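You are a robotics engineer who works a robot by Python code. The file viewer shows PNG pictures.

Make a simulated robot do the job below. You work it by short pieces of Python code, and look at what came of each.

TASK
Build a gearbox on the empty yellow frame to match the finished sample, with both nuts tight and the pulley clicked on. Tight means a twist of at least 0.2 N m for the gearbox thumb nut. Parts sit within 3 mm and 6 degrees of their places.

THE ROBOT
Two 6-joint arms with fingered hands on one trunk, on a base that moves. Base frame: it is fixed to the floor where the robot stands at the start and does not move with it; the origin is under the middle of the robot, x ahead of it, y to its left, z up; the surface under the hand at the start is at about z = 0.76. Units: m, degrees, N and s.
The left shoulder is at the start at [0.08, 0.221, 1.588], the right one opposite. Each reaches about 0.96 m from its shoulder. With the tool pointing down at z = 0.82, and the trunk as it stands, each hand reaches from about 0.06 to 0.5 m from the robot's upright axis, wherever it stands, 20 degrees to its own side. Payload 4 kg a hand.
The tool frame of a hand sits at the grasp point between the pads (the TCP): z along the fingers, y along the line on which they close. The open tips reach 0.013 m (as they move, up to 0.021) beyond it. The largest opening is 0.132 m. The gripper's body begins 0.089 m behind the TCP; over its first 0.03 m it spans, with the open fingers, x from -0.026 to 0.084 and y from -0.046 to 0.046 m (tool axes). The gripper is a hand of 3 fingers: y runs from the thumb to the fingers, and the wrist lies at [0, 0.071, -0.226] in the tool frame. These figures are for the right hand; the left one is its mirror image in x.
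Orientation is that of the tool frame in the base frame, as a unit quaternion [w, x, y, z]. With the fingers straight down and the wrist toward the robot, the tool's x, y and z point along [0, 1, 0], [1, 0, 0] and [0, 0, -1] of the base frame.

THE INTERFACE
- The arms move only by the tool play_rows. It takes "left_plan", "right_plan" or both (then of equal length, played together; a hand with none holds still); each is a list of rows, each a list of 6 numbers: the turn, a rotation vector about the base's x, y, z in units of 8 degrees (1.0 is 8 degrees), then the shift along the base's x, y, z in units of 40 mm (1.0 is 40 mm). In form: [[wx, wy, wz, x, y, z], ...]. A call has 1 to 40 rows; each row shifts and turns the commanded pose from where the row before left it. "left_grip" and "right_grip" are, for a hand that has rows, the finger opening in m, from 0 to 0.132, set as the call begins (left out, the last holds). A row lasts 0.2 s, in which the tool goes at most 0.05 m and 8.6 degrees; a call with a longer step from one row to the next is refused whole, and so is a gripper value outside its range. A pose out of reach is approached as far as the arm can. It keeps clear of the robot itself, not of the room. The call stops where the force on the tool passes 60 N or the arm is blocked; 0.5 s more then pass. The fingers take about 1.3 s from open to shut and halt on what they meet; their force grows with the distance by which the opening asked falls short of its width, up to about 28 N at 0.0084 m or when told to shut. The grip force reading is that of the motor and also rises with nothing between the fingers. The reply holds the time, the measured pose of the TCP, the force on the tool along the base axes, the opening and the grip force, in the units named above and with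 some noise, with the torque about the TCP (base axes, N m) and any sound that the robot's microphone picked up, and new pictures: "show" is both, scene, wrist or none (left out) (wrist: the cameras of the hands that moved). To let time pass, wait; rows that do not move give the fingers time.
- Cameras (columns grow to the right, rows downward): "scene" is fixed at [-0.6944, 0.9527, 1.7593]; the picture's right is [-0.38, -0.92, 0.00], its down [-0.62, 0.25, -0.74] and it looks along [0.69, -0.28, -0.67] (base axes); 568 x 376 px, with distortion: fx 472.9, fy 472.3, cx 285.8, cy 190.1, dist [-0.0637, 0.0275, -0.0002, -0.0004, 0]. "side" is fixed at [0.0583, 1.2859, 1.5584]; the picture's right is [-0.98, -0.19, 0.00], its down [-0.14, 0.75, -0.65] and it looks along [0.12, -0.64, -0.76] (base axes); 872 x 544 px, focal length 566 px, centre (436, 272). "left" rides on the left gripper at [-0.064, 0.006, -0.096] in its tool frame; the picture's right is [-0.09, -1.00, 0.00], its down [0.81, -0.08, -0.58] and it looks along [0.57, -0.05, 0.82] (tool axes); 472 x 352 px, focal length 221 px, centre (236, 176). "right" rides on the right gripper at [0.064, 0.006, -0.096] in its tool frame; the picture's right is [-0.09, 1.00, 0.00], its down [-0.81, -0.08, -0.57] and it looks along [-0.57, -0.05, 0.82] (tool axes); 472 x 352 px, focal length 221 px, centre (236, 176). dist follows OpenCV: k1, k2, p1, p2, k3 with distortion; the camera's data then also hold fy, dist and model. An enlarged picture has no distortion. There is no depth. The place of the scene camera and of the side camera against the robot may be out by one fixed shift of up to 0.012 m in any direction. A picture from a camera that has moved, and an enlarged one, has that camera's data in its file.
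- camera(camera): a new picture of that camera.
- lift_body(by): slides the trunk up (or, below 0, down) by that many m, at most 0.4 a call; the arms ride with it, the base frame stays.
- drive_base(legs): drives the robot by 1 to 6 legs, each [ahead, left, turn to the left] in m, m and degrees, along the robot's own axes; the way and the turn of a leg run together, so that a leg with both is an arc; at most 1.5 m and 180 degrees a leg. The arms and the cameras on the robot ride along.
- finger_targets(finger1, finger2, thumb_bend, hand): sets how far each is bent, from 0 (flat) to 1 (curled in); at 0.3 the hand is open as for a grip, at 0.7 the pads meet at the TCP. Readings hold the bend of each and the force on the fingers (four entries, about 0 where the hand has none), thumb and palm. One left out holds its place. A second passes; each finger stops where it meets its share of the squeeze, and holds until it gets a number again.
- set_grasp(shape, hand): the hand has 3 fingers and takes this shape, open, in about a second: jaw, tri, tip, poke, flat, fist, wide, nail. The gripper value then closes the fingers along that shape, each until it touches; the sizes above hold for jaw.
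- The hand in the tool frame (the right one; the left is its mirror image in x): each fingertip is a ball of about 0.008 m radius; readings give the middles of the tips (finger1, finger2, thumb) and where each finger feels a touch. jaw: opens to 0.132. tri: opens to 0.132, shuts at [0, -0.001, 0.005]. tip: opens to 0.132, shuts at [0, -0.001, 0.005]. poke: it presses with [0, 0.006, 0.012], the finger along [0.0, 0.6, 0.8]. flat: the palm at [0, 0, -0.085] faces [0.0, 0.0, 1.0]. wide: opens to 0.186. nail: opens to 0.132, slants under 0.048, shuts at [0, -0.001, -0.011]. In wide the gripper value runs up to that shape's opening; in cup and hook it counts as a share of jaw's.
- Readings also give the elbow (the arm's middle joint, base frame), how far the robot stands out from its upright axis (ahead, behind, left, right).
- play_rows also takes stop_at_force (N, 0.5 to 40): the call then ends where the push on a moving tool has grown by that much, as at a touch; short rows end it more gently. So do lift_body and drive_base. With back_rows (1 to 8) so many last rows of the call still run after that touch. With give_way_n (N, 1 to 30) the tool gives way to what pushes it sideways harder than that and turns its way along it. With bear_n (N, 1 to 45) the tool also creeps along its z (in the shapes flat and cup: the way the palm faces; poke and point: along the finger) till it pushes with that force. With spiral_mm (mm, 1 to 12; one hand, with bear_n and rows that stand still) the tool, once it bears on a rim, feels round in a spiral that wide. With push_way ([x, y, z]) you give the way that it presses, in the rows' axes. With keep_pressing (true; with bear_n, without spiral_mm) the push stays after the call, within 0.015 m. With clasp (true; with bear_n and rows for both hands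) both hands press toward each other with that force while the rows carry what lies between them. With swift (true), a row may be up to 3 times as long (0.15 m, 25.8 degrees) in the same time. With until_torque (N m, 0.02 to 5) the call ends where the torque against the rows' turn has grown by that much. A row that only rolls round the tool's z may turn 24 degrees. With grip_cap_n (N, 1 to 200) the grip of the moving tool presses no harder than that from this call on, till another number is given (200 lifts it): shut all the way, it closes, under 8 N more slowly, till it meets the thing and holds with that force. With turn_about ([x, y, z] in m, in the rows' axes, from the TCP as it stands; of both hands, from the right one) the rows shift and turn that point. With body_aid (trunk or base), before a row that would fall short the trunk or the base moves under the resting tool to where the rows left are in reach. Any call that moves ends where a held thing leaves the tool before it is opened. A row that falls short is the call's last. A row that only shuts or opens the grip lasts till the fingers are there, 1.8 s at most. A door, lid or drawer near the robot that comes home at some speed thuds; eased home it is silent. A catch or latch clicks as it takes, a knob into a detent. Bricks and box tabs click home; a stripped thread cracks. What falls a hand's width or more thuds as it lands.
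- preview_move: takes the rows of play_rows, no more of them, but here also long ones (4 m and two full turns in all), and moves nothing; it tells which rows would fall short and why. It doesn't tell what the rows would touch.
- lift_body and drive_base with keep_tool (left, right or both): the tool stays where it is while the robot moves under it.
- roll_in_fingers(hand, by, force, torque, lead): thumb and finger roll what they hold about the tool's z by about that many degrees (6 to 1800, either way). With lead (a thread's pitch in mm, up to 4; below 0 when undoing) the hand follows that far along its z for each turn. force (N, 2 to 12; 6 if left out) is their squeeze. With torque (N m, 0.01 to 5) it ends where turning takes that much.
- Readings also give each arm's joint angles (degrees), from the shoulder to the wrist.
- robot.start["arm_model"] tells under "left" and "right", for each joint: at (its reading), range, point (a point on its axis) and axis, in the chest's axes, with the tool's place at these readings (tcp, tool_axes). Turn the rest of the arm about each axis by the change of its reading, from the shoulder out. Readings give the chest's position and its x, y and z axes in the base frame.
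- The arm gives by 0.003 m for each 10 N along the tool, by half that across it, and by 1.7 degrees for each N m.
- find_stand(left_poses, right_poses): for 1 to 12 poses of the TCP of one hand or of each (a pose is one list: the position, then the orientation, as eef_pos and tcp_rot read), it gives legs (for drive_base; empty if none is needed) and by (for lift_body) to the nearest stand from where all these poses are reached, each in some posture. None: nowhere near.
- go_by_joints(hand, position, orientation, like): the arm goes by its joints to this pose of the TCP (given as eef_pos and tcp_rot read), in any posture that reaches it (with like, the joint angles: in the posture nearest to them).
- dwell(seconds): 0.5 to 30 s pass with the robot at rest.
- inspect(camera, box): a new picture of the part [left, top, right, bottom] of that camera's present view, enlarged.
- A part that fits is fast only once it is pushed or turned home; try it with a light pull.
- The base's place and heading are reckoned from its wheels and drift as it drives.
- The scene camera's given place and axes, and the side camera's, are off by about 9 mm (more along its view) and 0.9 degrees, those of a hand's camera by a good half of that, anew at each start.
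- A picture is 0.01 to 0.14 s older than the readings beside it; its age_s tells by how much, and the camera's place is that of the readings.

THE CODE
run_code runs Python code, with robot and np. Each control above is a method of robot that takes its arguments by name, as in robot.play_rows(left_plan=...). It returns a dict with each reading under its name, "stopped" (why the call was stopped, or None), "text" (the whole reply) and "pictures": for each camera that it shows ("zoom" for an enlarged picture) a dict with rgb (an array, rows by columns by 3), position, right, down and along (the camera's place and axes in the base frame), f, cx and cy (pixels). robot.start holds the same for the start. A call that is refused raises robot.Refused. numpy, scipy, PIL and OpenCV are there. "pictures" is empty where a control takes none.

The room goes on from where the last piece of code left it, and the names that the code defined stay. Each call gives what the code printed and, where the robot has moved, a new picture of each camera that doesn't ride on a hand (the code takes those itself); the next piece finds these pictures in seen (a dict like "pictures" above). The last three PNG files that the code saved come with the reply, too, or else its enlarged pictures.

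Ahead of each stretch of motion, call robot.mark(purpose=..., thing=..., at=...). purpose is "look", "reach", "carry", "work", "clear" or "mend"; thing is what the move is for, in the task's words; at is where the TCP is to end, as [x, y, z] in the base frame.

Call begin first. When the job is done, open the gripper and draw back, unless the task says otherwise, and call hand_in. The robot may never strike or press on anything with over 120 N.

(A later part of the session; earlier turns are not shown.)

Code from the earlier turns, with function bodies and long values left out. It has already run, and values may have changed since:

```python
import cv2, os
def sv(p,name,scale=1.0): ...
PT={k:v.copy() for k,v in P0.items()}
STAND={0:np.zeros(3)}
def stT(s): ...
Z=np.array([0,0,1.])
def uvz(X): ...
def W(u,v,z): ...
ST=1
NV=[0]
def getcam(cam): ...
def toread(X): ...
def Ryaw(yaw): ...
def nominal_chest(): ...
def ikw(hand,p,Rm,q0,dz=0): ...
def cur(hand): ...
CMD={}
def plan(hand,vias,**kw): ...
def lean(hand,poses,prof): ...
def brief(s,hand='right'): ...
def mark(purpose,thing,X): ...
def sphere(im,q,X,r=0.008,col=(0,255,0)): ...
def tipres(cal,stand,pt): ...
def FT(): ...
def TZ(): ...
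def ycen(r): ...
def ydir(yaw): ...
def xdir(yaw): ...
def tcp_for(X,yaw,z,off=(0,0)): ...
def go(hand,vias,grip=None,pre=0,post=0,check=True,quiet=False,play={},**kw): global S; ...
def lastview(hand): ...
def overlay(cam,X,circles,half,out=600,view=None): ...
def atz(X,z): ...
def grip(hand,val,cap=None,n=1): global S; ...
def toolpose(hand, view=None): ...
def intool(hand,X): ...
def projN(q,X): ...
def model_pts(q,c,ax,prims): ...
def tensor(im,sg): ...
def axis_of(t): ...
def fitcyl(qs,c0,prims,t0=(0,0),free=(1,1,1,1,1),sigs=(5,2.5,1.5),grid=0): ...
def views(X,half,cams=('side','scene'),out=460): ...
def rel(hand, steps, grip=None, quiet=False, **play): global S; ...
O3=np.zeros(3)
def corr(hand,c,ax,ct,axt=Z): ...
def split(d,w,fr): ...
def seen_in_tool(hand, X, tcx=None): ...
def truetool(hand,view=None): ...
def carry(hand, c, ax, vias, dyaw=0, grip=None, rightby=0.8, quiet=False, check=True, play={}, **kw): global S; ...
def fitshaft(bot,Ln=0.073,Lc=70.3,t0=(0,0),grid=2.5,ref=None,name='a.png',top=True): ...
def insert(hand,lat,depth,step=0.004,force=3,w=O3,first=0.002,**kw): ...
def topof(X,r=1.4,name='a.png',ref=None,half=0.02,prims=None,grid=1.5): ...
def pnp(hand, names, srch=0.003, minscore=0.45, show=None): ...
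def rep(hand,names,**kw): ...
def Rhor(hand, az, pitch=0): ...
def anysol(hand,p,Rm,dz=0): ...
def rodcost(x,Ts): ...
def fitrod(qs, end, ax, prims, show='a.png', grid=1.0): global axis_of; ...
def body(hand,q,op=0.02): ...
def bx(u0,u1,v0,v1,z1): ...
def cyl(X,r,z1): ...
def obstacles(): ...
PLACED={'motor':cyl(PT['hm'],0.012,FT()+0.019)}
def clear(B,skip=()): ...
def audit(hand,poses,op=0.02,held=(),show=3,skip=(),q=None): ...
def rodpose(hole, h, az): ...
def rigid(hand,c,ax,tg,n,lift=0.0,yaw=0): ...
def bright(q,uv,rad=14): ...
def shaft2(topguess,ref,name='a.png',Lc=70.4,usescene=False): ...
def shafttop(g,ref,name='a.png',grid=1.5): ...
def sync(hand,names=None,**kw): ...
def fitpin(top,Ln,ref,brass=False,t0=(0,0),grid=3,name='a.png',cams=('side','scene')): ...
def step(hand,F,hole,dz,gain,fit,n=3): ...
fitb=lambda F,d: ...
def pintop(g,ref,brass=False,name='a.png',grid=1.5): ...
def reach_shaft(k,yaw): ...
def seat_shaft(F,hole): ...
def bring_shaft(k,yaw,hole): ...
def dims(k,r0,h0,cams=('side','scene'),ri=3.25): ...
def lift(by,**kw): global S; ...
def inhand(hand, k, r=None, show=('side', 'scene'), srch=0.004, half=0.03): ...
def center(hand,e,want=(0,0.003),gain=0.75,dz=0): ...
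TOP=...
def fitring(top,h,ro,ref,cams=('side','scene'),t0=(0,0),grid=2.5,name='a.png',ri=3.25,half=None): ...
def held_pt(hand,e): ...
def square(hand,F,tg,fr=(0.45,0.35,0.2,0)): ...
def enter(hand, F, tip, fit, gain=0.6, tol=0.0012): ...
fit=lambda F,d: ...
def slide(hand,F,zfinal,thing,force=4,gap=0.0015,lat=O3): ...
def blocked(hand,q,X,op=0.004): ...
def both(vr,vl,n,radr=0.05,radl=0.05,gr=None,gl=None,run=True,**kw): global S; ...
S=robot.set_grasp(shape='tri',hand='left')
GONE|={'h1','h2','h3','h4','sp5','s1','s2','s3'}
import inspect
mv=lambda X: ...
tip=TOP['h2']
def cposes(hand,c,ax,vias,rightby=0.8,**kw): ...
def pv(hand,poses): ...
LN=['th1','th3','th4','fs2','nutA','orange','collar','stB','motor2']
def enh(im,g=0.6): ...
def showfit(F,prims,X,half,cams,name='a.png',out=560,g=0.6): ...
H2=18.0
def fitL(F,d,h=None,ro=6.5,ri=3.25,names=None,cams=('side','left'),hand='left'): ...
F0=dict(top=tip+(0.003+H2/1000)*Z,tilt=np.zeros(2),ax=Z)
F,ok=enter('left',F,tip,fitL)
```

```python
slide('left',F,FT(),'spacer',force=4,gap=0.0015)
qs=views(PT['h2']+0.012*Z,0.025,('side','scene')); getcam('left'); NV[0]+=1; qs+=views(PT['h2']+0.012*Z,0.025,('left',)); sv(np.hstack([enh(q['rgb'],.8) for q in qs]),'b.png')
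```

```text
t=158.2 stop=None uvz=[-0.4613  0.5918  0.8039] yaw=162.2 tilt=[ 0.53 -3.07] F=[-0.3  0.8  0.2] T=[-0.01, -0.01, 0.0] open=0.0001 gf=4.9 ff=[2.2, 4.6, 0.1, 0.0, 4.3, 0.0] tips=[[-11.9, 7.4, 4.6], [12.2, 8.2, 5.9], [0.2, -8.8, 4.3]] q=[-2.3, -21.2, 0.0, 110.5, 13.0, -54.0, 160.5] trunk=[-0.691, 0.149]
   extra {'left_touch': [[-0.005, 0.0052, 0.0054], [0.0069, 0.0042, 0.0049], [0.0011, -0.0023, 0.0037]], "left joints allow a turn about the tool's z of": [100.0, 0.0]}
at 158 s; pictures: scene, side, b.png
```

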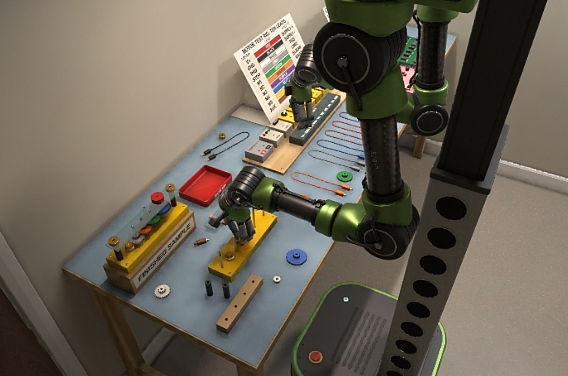

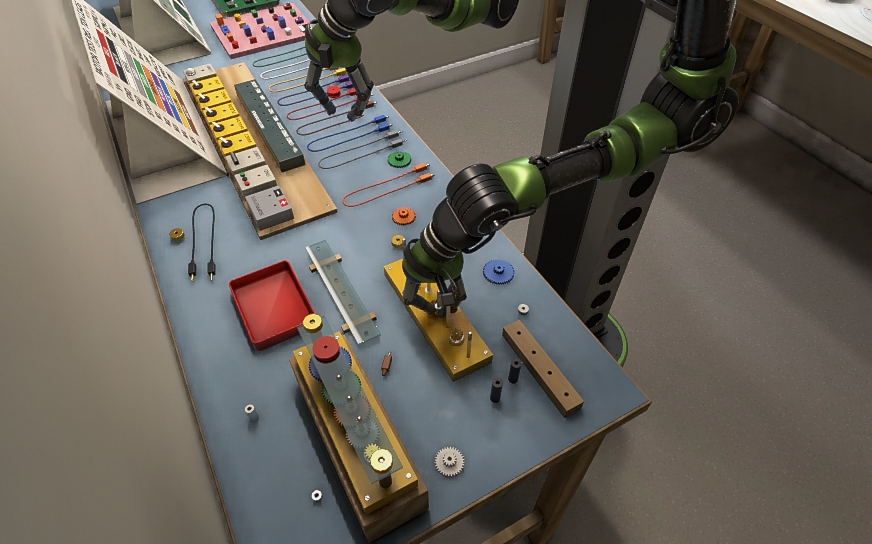

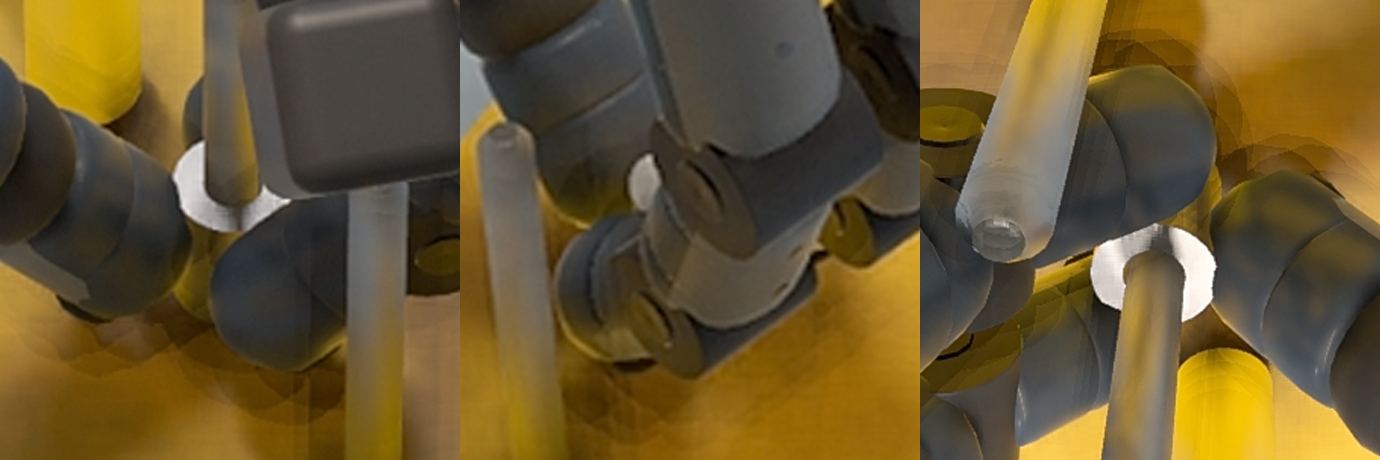

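```python
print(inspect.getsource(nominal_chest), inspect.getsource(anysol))
def withdz(dz):
    class C:
        def __enter__(s):
            s.old=list(S['trunk travel left (down, up)']); t=S['trunk travel left (down, up)']; S['trunk travel left (down, up)']=[t[0]-dz,t[1]-dz]
        def __exit__(s,*a): S['trunk travel left (down, up)']=s.old
    return C()
print(nominal_chest()[0],S['chest position'])
with withdz(-0.1): print(nominal_chest()[0])
```

```text
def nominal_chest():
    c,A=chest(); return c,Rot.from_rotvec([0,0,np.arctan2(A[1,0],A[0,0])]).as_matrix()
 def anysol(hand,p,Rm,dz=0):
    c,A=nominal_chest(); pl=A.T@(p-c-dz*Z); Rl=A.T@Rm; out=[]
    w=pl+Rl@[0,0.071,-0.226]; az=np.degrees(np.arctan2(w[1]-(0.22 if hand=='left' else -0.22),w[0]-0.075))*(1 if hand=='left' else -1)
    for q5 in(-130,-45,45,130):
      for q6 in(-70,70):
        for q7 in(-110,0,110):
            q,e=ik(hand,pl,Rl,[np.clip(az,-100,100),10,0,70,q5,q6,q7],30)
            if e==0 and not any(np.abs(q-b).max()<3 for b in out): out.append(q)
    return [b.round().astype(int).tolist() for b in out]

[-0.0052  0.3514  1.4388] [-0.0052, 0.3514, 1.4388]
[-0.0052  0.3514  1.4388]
at 158 s; pictures: none, as the robot has not moved
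```

```python
class withdz:
    def __init__(s,dz): s.dz=dz
    def __enter__(s): s.old=list(S['chest position']); S['chest position']=list(np.array(s.old)+s.dz*Z)
    def __exit__(s,*a): S['chest position']=s.old
PLACED['spc2']=cyl(PT['h2'],0.0065,FT()+0.018)
def tryp(hand,X,z,yaws,q0,op=0.024,skip=(),off=(0,0.003),look=None):
    for y in yaws:
        q,e1=ikw(hand,toread(tcp_for(X,y,z,off)),Ryaw(y),q0)
        if e1==0: print('   ',y,q.round().astype(int),clear(body(hand,q,op),('table',)+tuple(skip)),blocked(hand,q,look) if look is not None else '')
for dz in(-0.08,-0.11,-0.14):
    with withdz(dz):
        print('dz',dz,'sp4'); tryp('left',PT['sp4'],PT['sp4'][2]-0.006,(100,120,140,150,160,170,180),[0,20,0,60,30,-60,120],skip=('sp4',))
        print(' sp3'); tryp('left',PT['sp3'],TZ()+0.0135,(60,80,90,100,110,120,140,180),[10,20,0,60,30,-60,120])
        print(' h4'); tryp('left',PT['h4'],TOP['h4'][2]+0.03,(110,120,130,140,150),[-10,-20,0,120,20,-60,140],op=0.003,skip=('sh4',),look=TOP['h4']+0.004*Z)
```

```text
dz -0.08 sp4
    100 [  5  43   0  36  41 -79  86] (-3, 'wall', 16) 
    120 [  5  37   0  48  38 -70 106] (5, 'wall', 16) 
    140 [  3  32   0  56  31 -61 128] (21, 'wall', 16) 
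    150 [  3  31   0  58  25 -57 139] (19, 'sample', 6) 
    160 [  1  30   0  60  17 -53 152] (18, 'sample', 6) 
    170 [  0  29   0  61   9 -51 166] (18, 'sample', 6) 
 sp3
    90 [ 20  50   0  21  37 -88  63] (0, 'sampletop', 27) 
    100 [ 20  44   0  33  39 -87  73] (0, 'sampletop', 27) 
    110 [ 21  39   0  41  40 -83  83] (-5, 'sample', 6) 
    120 [ 20  36   0  47  40 -79  92] (-11, 'sample', 6) 
    140 [ 20  31   0  56  37 -68 112] (-14, 'sample', 9) 
    180 [ 16  25   0  65  13 -52 159] (-14, 'sample', 9) 
 h4
    110 [ -8 -12   0 131  35 -96 128] (40, 'sh3', 1) [(-2, 1), (-1, 3)]
    120 [ -9 -14   0 132  30 -91 137] (39, 'sh3', 1) [(-4, 1), (3, 3)]
    130 [-11 -15   0 133  24 -86 146] (39, 'sh3', 1) [(-3, 1), (2, 4)]
    140 [-13 -16   0 134  18 -82 156] (38, 'sh3', 1) [(-2, 1), (-2, 4)]
    150 [-15 -17   0 135  10 -79 167] (38, 'sh3', 1) [(0, 1), (-2, 4)]
dz -0.11 sp4
    100 [  5  41   0  45  40 -85  91] (-4, 'wall', 16) 
    120 [  5  36   0  55  37 -75 110] (5, 'wall', 16) 
    140 [  3  32   0  62  29 -65 131] (21, 'wall', 16) 
    150 [  3  30   0  64  23 -61 142] (19, 'sample', 6) 
    160 [  1  29   0  66  16 -58 154] (17, 'sample', 6) 
    170 [  0  29   0  67   8 -56 167] (18, 'sample', 6) 
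 sp3
    80 [ 20  49   0  29  34 -98  59] (1, 'sampletop', 27) 
    90 [ 20  44   0  37  37 -96  69] (0, 'sampletop', 27) 
    100 [ 20  41   0  44  39 -93  78] (0, 'sampletop', 27) 
    110 [ 21  38   0  49  40 -88  87] (-5, 'sample', 6) 
    120 [ 20  35   0  54  40 -83  96] (-11, 'sample', 6) 
    140 [ 20  30   0  62  36 -73 115] (-14, 'sample', 9) 
    180 [ 16  25   0  70  12 -57 161] (-14, 'sample', 9) 
 h4
    110 [  -7  -10    0  134   36 -101  132] (40, 'sh3', 1) [(-2, 1), (-1, 3)]
    120 [ -9 -12   0 136  30 -96 140] (39, 'sh3', 1) [(-3, 1), (3, 3)]
    130 [-11 -13   0 137  24 -91 148] (39, 'sh3', 1) [(-3, 1), (2, 4)]
    140 [-13 -14   0 138  17 -87 158] (38, 'sh3', 1) [(-2, 1), (-2, 4)]
    150 [-15 -15   0 138  10 -85 168] (38, 'sh3', 1) [(0, 1), (-2, 4)]
dz -0.14 sp4
    100 [  5  40   0  52  40 -89  95] (-4, 'wall', 16) 
    120 [  5  35   0  61  37 -79 113] (5, 'wall', 16) 
    140 [  3  32   0  67  28 -70 133] (21, 'wall', 16) 
    150 [  3  30   0  69  23 -66 144] (19, 'sample', 6) 
    160 [  1  29   0  71  16 -63 156] (17, 'sample', 6) 
    170 [  0  29   0  72   8 -61 168] (18, 'sample', 6) 
 sp3
    60 [  18   53    0   25   27 -108   43] (-3, 'sample', 8) 
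    80 [  20   46    0   40   35 -105   63] (1, 'sampletop', 27) 
    90 [  20   42    0   46   38 -101   73] (0, 'sampletop', 27) 
    100 [ 20  39   0  51  40 -97  82] (0, 'sampletop', 27) 
    110 [ 21  37   0  56  40 -92  91] (-5, 'sample', 6) 
    120 [ 20  34   0  60  39 -87 100] (-11, 'sample', 6) 
    140 [ 20  30   0  67  35 -77 118] (-14, 'sample', 9) 
    180 [ 16  25   0  75  12 -62 162] (-14, 'sample', 9) 
 h4
    110 [  -7   -7    0  138   37 -106  135] (40, 'sh3', 1) [(-2, 1), (-1, 3)]
    120 [  -9   -9    0  139   31 -101  143] (39, 'sh3', 1) [(-4, 1), (3, 3)]
    130 [-11 -10   0 140  25 -97 151] (39, 'sh3', 1) [(-3, 1), (2, 4)]
    140 [-13 -11   0 141  17 -93 159] (38, 'sh3', 1) [(-2, 1), (-1, 4)]
    150 [-15 -12   0 142  10 -91 169] (38, 'sh3', 1) [(0, 1), (-2, 4)]
at 158 s; pictures: none, as the robot has not moved
```

```python
p,Rt=sync('left',LN,minscore=0.3)
Y4=152
c0=cur('left')[:3]; g4=tcp_for(PT['sp4'],Y4,0.935,(0,0.0035))
V4=[(atz(c0,0.89),162),(W(-0.445,0.70,0.965),158),(W(-0.46,0.85,0.965),Y4),(g4,Y4)]
P=plan('left',V4,rad=[0.03,0.08,0.05],vmax=0.045); print(len(P),pv('left',P)); q=audit('left',P,0.026,show=2,skip=('sh2','spc2'))
with withdz(-0.1): print(clear(body('left',q,0.026)),clear(body('right',np.array(S['right_joint angles']),0.024)))
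```

```text
true [-458.81  590.67  804.94] tilt [ 0.45 -2.99] yaw 162.13 | read [-461.3  591.8  803.9] | cmd [-457.2  590.9  803.5] ['fs2', 'orange'] 0.2
12 every row is in reach
0 [-0.459  0.591  0.826] [ -2 -21   0 114  13 -57 161] dq 3 0.0 (9, 'sh1', 1)  other arm 215
2 [-0.456  0.61   0.903] [ -2 -18   0 124  12 -70 163] dq 7 0.0 (49, 'sh1', 1)  other arm 191
4 [-0.449  0.681  0.947] [ -3  -5   0 120  13 -79 163] dq 6 0.0 (56, 'sampletop', 5)  other arm 195
6 [-0.451  0.762  0.965] [ -1   8   0 109  15 -80 159] dq 7 0.0 (25, 'sampletop', 2)  other arm 225
8 [-0.461  0.844  0.961] [  0  19   0  92  18 -76 153] dq 9 0.0 (14, 'sampletop', 0)  other arm 222
10 [-0.478  0.907  0.94 ] [  2  28   0  74  21 -68 148] dq 7 0.0 (37, 'wall', 8)  other arm 213
11 [-0.482  0.918  0.935] [  2  30   0  70  21 -66 147] dq 4 0.0 (26, 'wall', 8)  other arm 213
(23, 'sample', 3) (47, 'rig', 2)
at 158 s; pictures: scene, side, 919_zoom.png, 920_zoom.png, 921_zoom.png
```

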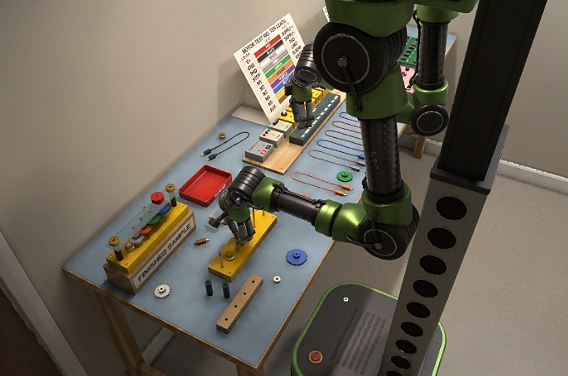

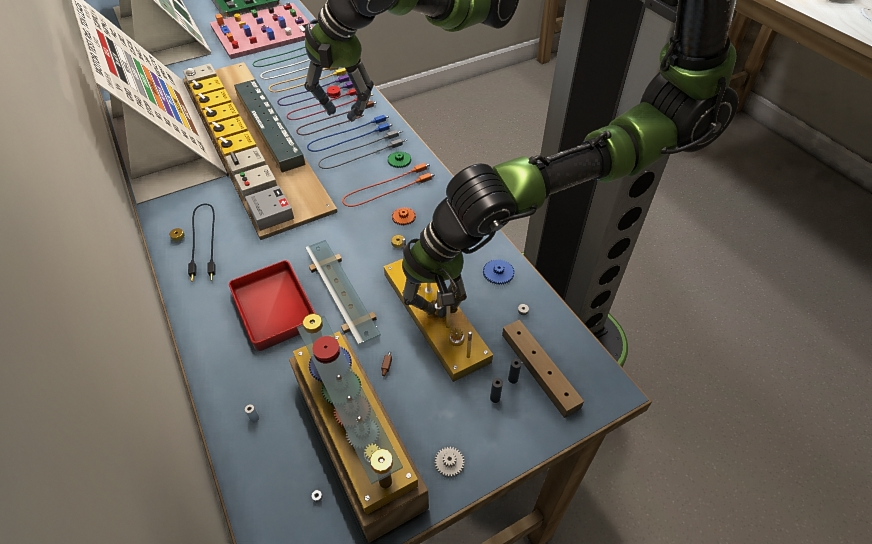

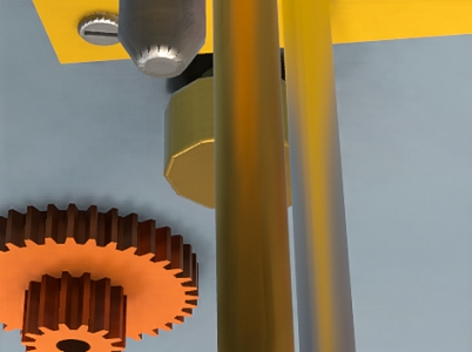

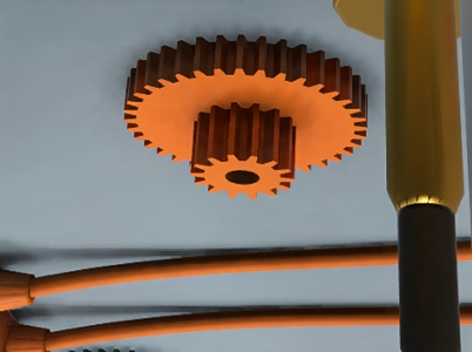

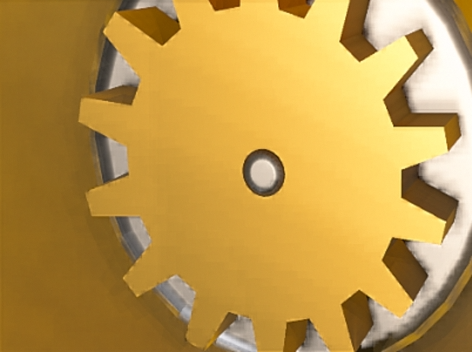

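```python
mark('clear','spacer',atz(c0,0.89))
grip('left',0.024)
V4=[(atz(c0,0.895),162),(W(-0.44,0.70,0.97),158),(W(-0.45,0.85,0.97),Y4),(g4,Y4)]
mark('reach','spacer',g4-0.1*Z)
go('left',V4,rad=[0.025,0.08,0.05],vmax=0.045)
lift(-0.10); brief(S,'left')
F2=fitring(PT['h2']+0.018*Z,18,6.5,PT['h2'],name='a.png')
e=inhand('left','sp4')
```

```text
t=159.6 stop=None uvz=[-0.4608  0.5917  0.8037] yaw=162.2 tilt=[ 0.53 -3.07] F=[-0.1  0.8  0.2] T=[-0.01, 0.01, -0.02] open=0.0244 gf=0.0 ff=[0.1, 0.1, 0.0, 0.1, 0.0, 0.0] tips=[[-12.4, 20.1, 5.1], [12.2, 20.9, 4.2], [-0.3, -20.8, 4.0]] q=[-2.4, -21.3, 0.0, 110.5, 13.0, -53.9, 160.6] trunk=[-0.691, 0.149]
   extra {'left_mean force': [-0.08, 0.13, 0.27], 'right_mean force': [-0.16, 0.09, 0.16], "left joints allow a turn about the tool's z of": [100.0, 0.0]}
12 rows; off target mm [-1.4  0.3 -0.4]
t=162.6 stop=None uvz=[-0.4835  0.9184  0.9346] yaw=152.0 tilt=[ 0.02 -0.11] F=[-0.3 -0.9  1.3] T=[0.0, 0.0, 0.02] open=0.024 gf=0.1 ff=[0.1, 0.0, 0.0, 0.0, 0.0, 0.1] tips=[[-12.4, 20.1, 5.1], [11.9, 20.2, 5.0], [-0.3, -20.8, 4.0]] q=[2.3, 29.6, 0.0, 71.8, 20.9, -67.0, 147.2] trunk=[-0.691, 0.149]
   extra {"left joints allow a turn about the tool's z of": [90.0, -20.0]}
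lift -0.1 None [-0.591, 0.249]
t=164.5 stop=None uvz=[-0.4843  0.9188  0.834 ] yaw=152.0 tilt=[0. 0.] F=[ 0.1  0.2 -0.1] T=[0.02, 0.02, -0.01] open=0.024 gf=0.1 ff=[0.0, 0.0, 0.0, 0.0, 0.1, 0.1] tips=[[-12.4, 20.1, 5.1], [11.9, 20.2, 5.0], [-0.3, -20.8, 4.0]] q=[2.2, 29.5, 0.0, 71.9, 20.9, -66.9, 147.2] trunk=[-0.591, 0.249]
top [ 0.22  0.06 17.94] bottom [ 0.57  0.05 -0.05] tilt [-1.11  0.05] 0.6
sp4 in tool [-0.58  2.73 41.19] score 0.71 off [-0.31  1.31]
at 165 s; pictures: scene, side, a.png, b.png
```

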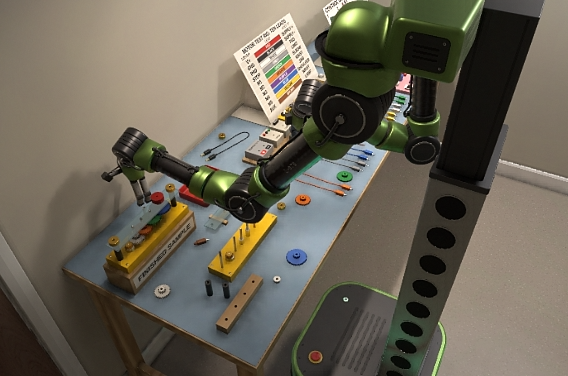

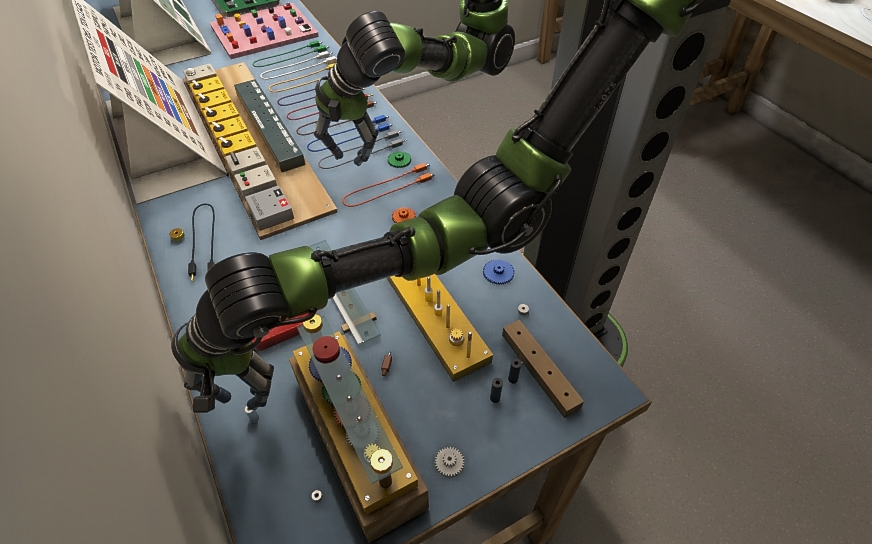

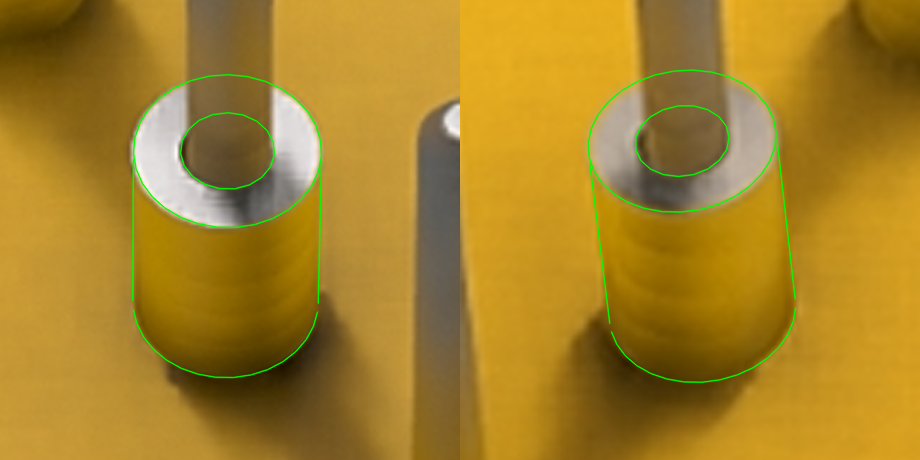

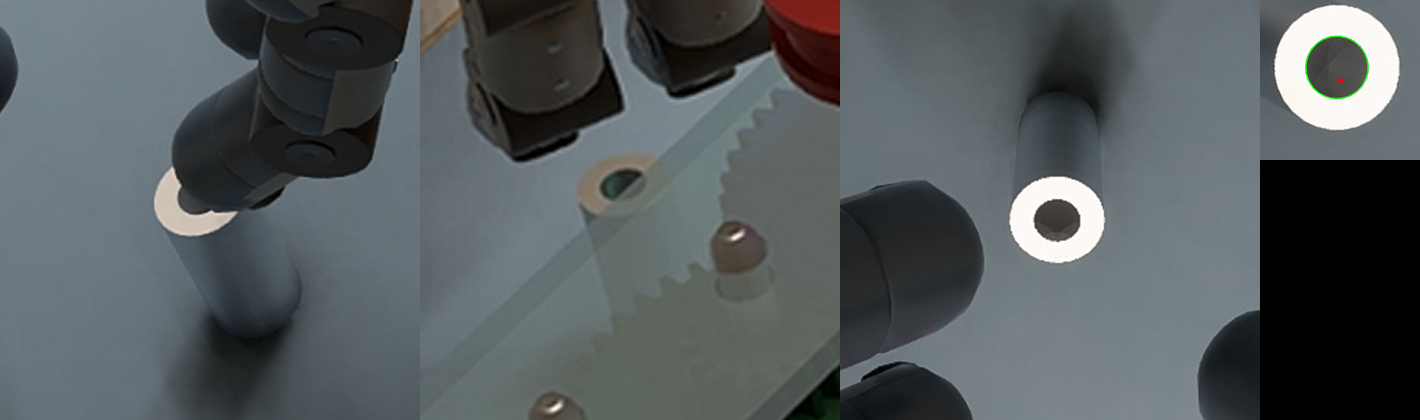

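```python
def descend(hand,k,e,ztop,want=(0,0.0035),gain=0.7,thing='spacer',vmax=0.015):
    # lower the hand so that the part's top comes to tool height ztop
    Rt=stT(STAND[ST])[0]@CMD[hand][1]; d=Rt@np.array([e[0]-want[0],e[1]-want[1],0])*gain; d[2]=-(e[2]-ztop)
    c=cur(hand); mark('reach',thing,c[:3]+d); go(hand,[(c[:3]+d,c[3])],vmax=vmax,post=1)
    return inhand(hand,k)
e=descend('left','sp4',e,-0.005)
```

```text
6 rows; off target mm [-1.   0.3  0.1]
t=166.0 stop=None uvz=[-0.4832  0.9191  0.7889] yaw=152.0 tilt=[ 0.02 -0.11] F=[0.3 1.4 0.8] T=[-0.03, -0.04, -0.01] open=0.024 gf=0.0 ff=[0.0, 0.0, 0.0, 0.0, 0.1, 0.0] tips=[[-12.4, 20.1, 5.1], [11.9, 20.2, 5.0], [-0.3, -20.8, 4.0]] q=[2.2, 29.5, 0.0, 64.1, 22.4, -59.8, 144.0] trunk=[-0.591, 0.249]
   extra {"left joints allow a turn about the tool's z of": [70.0, -20.0]}
sp4 in tool [ 0.37  3.52 -5.7 ] score 0.68 off [0.45 1.04]
at 166 s; pictures: scene, side, b.png
```

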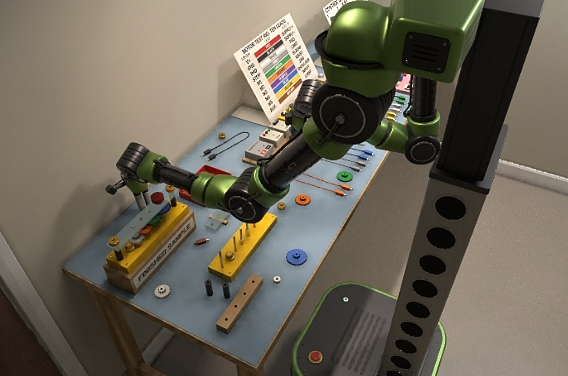

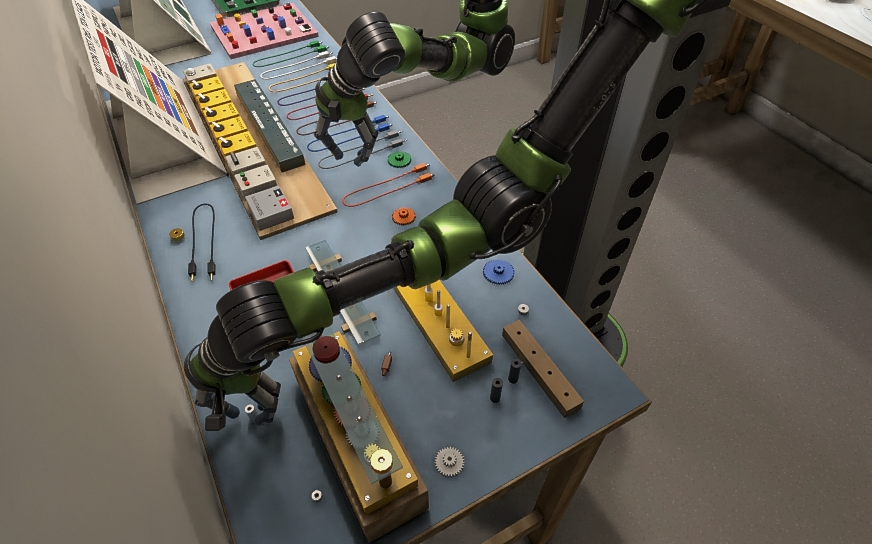

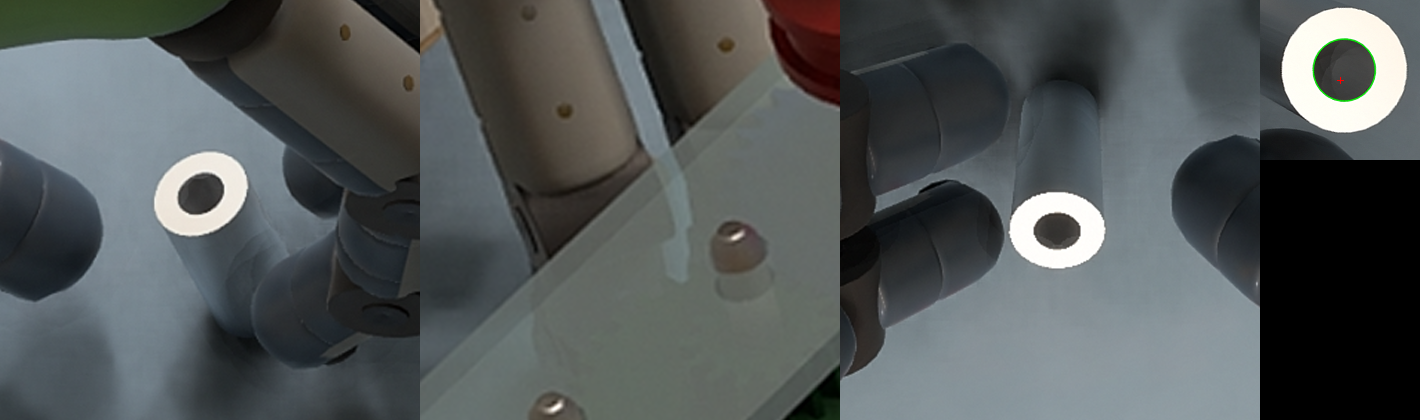

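```python
grip('left',0.0,cap=5)
e=inhand('left','sp4'); E=e.copy(); H4=33.0; GONE.add('sp4')
c=held_pt('left',[E[0],E[1],E[2]+H4/1000]); tip=TOP['h4']
V4=[(c+0.05*Z,0),(W(-0.41,0.90,0.86),-3),(W(-0.385,0.72,0.905),-14),(tip+0.035*Z,-22),(tip+0.005*Z,-22)]
P=cposes('left',c,Z,V4,rad=[0.035,0.06,0.06,0.02],vmax=0.042); print(len(P),pv('left',P)); q=audit('left',P,0.003,held=[((0,0.003,0.022),0.008)],show=1)
```

```text
t=167.4 stop=None uvz=[-0.4832  0.919   0.7887] yaw=152.0 tilt=[-0.09 -0.13] F=[-0.2  0.7 -0.1] T=[-0.02, 0.02, 0.02] open=0.0041 gf=3.4 ff=[3.0, 1.4, 0.1, 0.0, 3.5, 0.0] tips=[[-12.4, 10.1, 4.9], [12.0, 7.1, 3.9], [0.3, -10.2, 2.8]] q=[2.2, 29.5, 0.0, 64.1, 22.4, -59.7, 144.0] trunk=[-0.591, 0.249]
   extra {'left_mean force': [0.14, -0.13, 0.04], 'left_touch': [[-0.0056, 0.006, 0.0031], [0.0051, 0.005, 0.0052], [-0.0023, -0.0031, 0.0039]], 'right_mean force': [0.01, -0.01, 0.16], "left joints allow a turn about the tool's z of": [70.0, -20.0]}
sp4 in tool [-2.01  2.89 -5.92] score 0.51 off [-1.42  2.67]
13 every row is in reach
0 [-0.482  0.919  0.809] [  2  30   0  67  22 -62 145] dq 3 0.0 (25, 'sample', 6) (17, 'table', 0) other arm 214
1 [-0.467  0.915  0.846] [  1  29   0  73  20 -68 149] dq 7 0.0 (30, 'sample', 3) (53, 'table', 0) other arm 208
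2 [-0.435  0.907  0.869] [ -2  29   0  78  19 -71 152] dq 5 0.0 (36, 'sample', 3) (60, 'sample', 0) other arm 197
3 [-0.41   0.882  0.888] [ -5  26   0  86  18 -76 154] dq 8 0.0 (29, 'sampletop', 7) (54, 'sample', 0) other arm 193
4 [-0.399  0.845  0.901] [ -6  22   0  95  18 -81 154] dq 9 0.0 (21, 'sampletop', 7) (53, 'sample', 0) other arm 199
5 [-0.393  0.806  0.911] [ -7  17   0 104  19 -85 154] dq 9 0.0 (28, 'sampletop', 7) (62, 'sampletop', 0) other arm 198
6 [-0.388  0.767  0.92 ] [ -8  13   0 112  20 -89 155] dq 8 0.0 (42, 'sampletop', 4) (68, 'sampletop', 0) other arm 191
7 [-0.385  0.727  0.927] [ -9   8   0 119  21 -92 154] dq 7 0.0 (70, 'sampletop', 4) (83, 'sample', 0) other arm 184
8 [-0.384  0.686  0.929] [-10   3   0 126  22 -94 154] dq 7 0.0 (93, 'sampletop', 16) (95, 'sh4', 0) other arm 160
9 [-0.385  0.645  0.927] [-10  -3   0 132  23 -95 152] dq 6 0.0 (65, 'sh4', 0) (60, 'sh4', 0) other arm 142
10 [-0.387  0.605  0.924] [-11  -9   0 138  24 -95 151] dq 6 0.0 (51, 'sh4', 0) (34, 'sh4', 0) other arm 131
11 [-0.388  0.589  0.905] [-11 -13   0 138  24 -92 149] dq 4 0.0 (33, 'sh4', 1) (14, 'sh4', 0) other arm 132
12 [-0.388  0.589  0.893] [-11 -14   0 136  24 -89 148] dq 2 0.0 (21, 'sh4', 1) (2, 'sh4', 0) other arm 134
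at 167 s; pictures: scene, side, b.png
```

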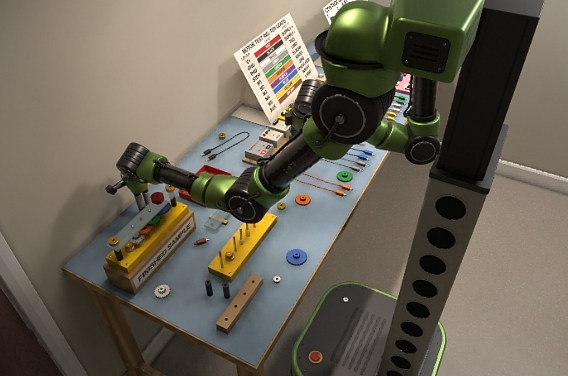

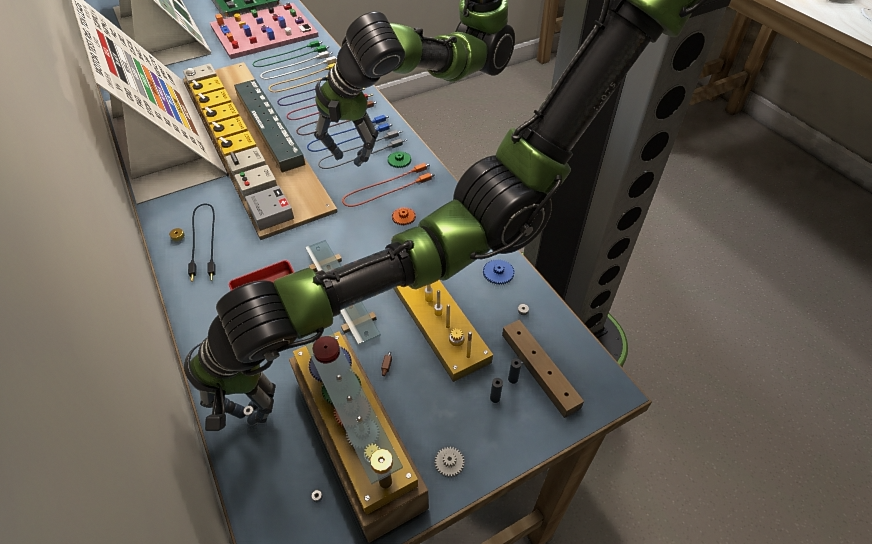

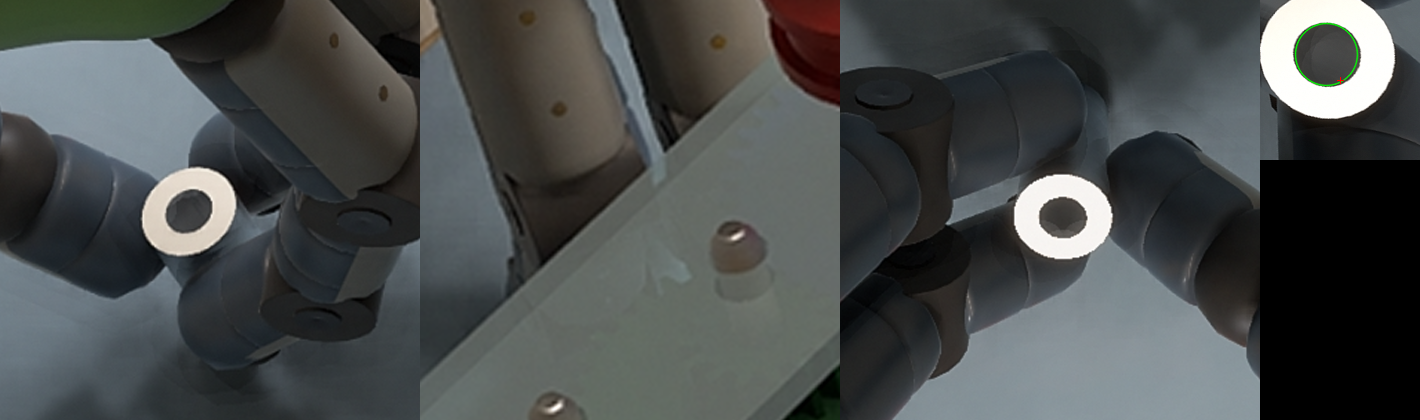

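```python
V4[-1]=(tip+0.007*Z,-22)
mark('carry','spacer',tip+0.034*Z)
carry('left',c,Z,V4,rad=[0.035,0.06,0.06,0.02],vmax=0.04)
LN=['th1','th2','th3','fs1','fs2','nutA','orange','collar','stB','motor2','blue','green']
p,Rt=rep('left',LN,minscore=0.35,show='a.png')
top=p+Rt@E
qs=views(top-0.018*Z,0.03,('side','scene','left')); sv(np.hstack([enh(q['rgb'],.8) for q in qs]),'b.png')
```

```text
14 rows; off target mm [-1.5  0.6 -1.1]
t=170.7 stop=None uvz=[-0.3892  0.5899  0.8937] yaw=130.4 tilt=[-0.23 -0.12] F=[0.3 0.4 0.4] T=[0.0, 0.01, -0.02] open=0.001 gf=3.8 ff=[3.4, 1.5, 0.1, 0.1, 3.3, 0.0] tips=[[-12.4, 10.1, 4.9], [12.2, 7.2, 5.0], [-0.3, -9.5, 4.0]] q=[-11.7, -14.0, 0.0, 137.1, 23.2, -89.8, 148.5] trunk=[-0.591, 0.249]
   extra {'left_touch': [[-0.0062, 0.008, 0.0046], [0.0055, 0.005, 0.0047], [-0.0018, -0.0025, 0.0047]], "left joints allow a turn about the tool's z of": [40.0, -20.0]}
true [-388.55  588.47  894.52] tilt [-0.25  0.01] yaw 130.22 | read [-389.2  589.9  893.7] | cmd [-387.7  589.3  894.8] ['th1', 'th2', 'th3', 'fs1', 'collar'] 5.0
at 171 s; pictures: scene, side, a.png, b.png
```

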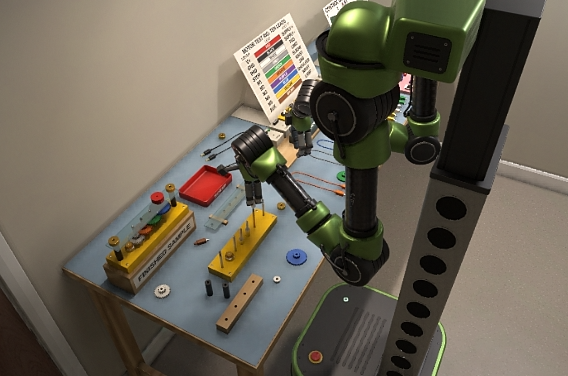

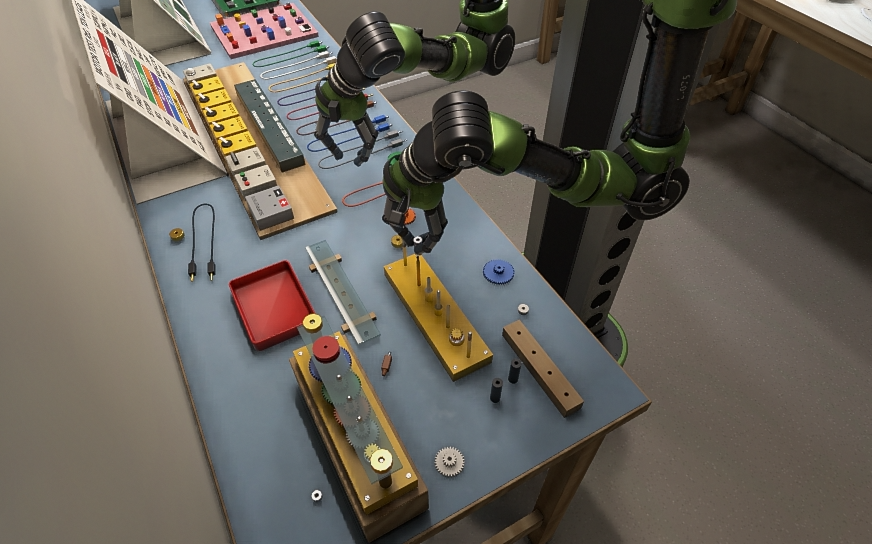

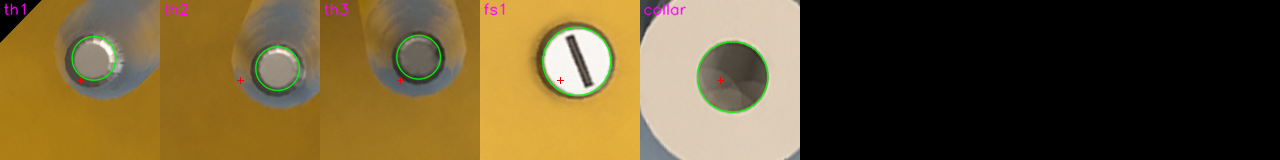

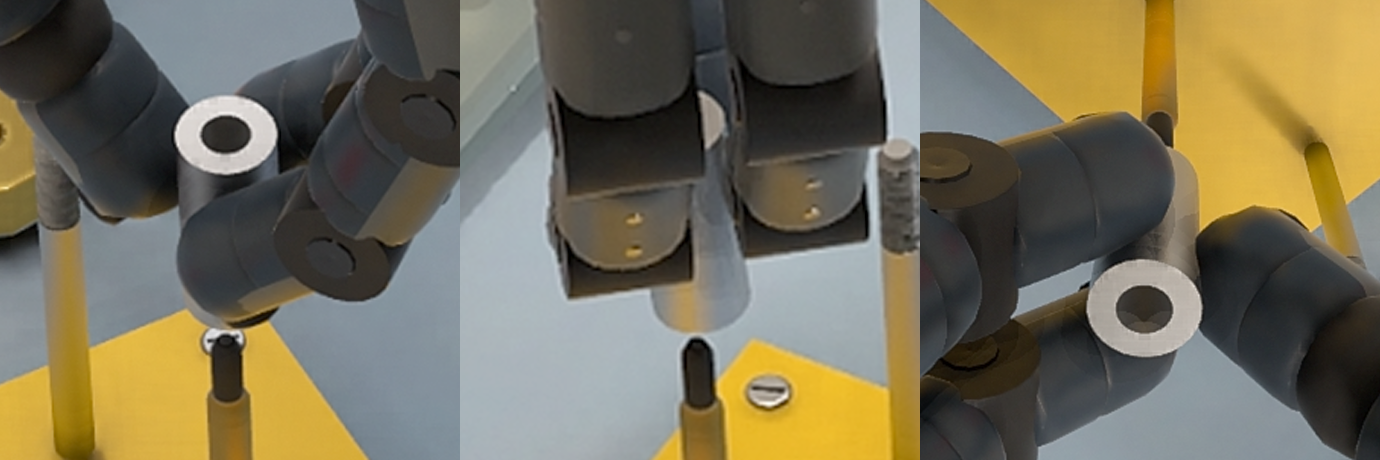

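```python
LN=['th1','th3','fs1','fs2','nutA','orange','collar','stB','motor2','blue','green']
p,Rt=rep('left',LN,minscore=0.35)
def fit3(top,h,t0=(0,0),ro=6.5,ri=3.25,cams=('side','scene','left'),topcams=('side','left'),ref=None,name='a.png',grid=2.5,sil=None):
    ref=tip if ref is None else ref
    qs=dict(zip(cams,views(top-h/2000*Z,max(0.016,h/1300),cams,out=460)))
    G=fitcyl([qs[k] for k in topcams],top,[('circ',0,ri),('circ',0,ro)],t0=t0,free=(1,1,1,0,0),sigs=(4,2),grid=grid)
    pr=[('circ',0,ri),('circ',0,ro),('sil',sil or -max(1,h-18),-h,ro),('front',-h,ro),('front',-h,ro)]
    G=fitcyl(list(qs.values()),G['c'],pr,t0=t0,free=(0,0,0,1,1),sigs=(4,2,1.5),grid=4)
    F=dict(top=G['c'],c=G['c']-h/1000*G['ax'],ax=G['ax'],tilt=G['tilt'])
    print('top',(uvz(F['top']-ref)*1000).round(2),'foot',(uvz(F['c']-ref)*1000).round(2),'tilt',F['tilt'].round(2),round(G['score'],2))
    showfit(F,pr[:4],F['top']-h/2000*Z,max(0.016,h/1400),cams,name); return F
F=fit3(p+Rt@E,H4)
t4=pintop(TOP['h4'],PT['h4'],brass=True,name='b.png')
```

```text
true [-388.41  588.44  894.5 ] tilt [-0.3   0.03] yaw 130.21 | read [-389.2  589.9  893.7] | cmd [-387.7  589.3  894.8] ['th1', 'th3', 'fs1', 'collar'] 0.3
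top [-1.97 -0.28 41.19] foot [ 0.2  -1.24  8.28] tilt [-3.78  1.67] 0.46
top [-0.17  0.29 73.91] 0.53
at 171 s; pictures: a.png, b.png
```

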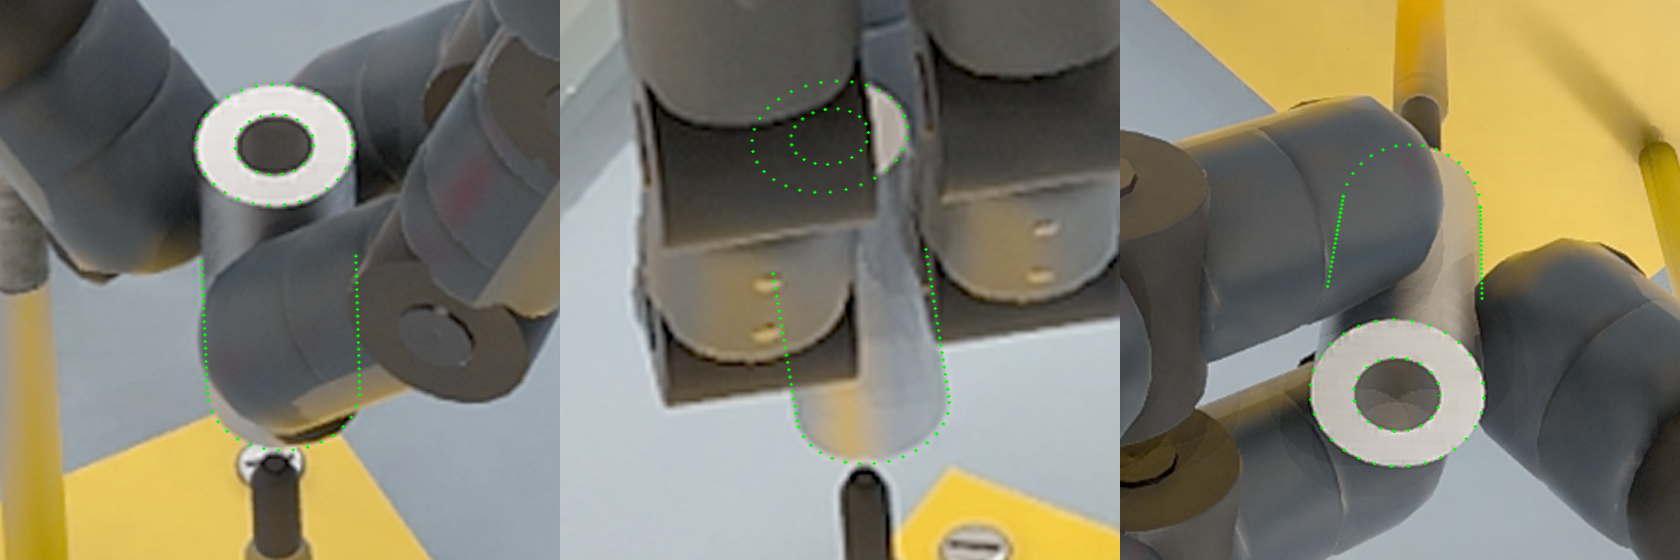

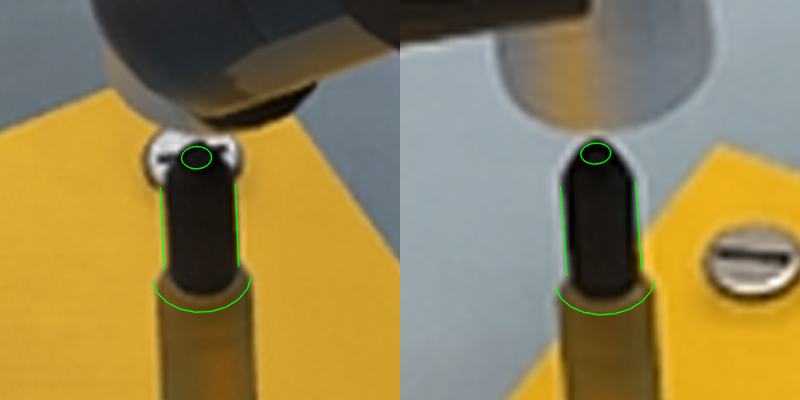

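```python
mark('carry','spacer',tip+0.03*Z)
square('left',F,tip+0.002*Z)
def fitS(F,d):
    p,Rt=rep('left',LN,minscore=0.35); return fit3(F['top']+d,H4,t0=F['tilt'])
F=fitS(dict(top=tip+(0.002+H4/1000)*Z,tilt=np.zeros(2)),O3)
if np.linalg.norm((F['c']-tip)[:2])<0.0016 and np.abs(F['tilt']).max()<2:
    F=step('left',F,tip,(F['c']-tip)[2]+0.0075,0.6,fitS,n=3)
brief(S,'left')
```

```text
true [-386.57  588.55  887.9 ] tilt [-3.76  1.66] yaw 130.27 | read [-387.9  591.8  886.5] | cmd [-386.2  589.8  888.3] ['th1', 'th3', 'fs1', 'orange', 'collar', 'green'] 0.4
top [ 0.42 -0.44 34.72] foot [ 0.58 -0.18  1.72] tilt [-0.27 -0.45] 0.44
true [-386.57  589.07  879.04] tilt [-3.77  1.6 ] yaw 130.3 | read [-386.7  591.5  878.8] | cmd [-386.5  589.9  879. ] ['th1', 'th3', 'fs1', 'orange', 'collar', 'green'] 0.5
top [ 0.51  0.   25.69] foot [ 0.71  0.11 -7.31] tilt [-0.35 -0.18] 0.44
   commanded [-0.35  0.11 -9.22] error [0.44 0.34 0.19] F [0.1, 0.1, -1.2] ff [3.5, 1.5, 0.0, 0.0, 3.2, 0.1] None
t=172.6 stop=None uvz=[-0.3867  0.5915  0.8788] yaw=130.4 tilt=[-3.67  1.7 ] F=[-0.   0.1 -1.2] T=[0.01, -0.04, -0.04] open=0.001 gf=3.5 ff=[3.5, 1.5, 0.0, 0.0, 3.2, 0.1] tips=[[-12.4, 10.1, 4.9], [12.2, 7.2, 5.0], [-0.3, -9.5, 4.0]] q=[-15.5, -15.3, 0.0, 135.6, 18.0, -86.0, 148.5] trunk=[-0.591, 0.249]
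   extra {'left_touch': [[-0.0056, 0.0072, 0.0053], [0.005, 0.0052, 0.0045], [-0.0023, -0.0022, 0.0039]], "left joints allow a turn about the tool's z of": [50.0, -20.0]}
at 173 s; pictures: scene, side, a.png
```

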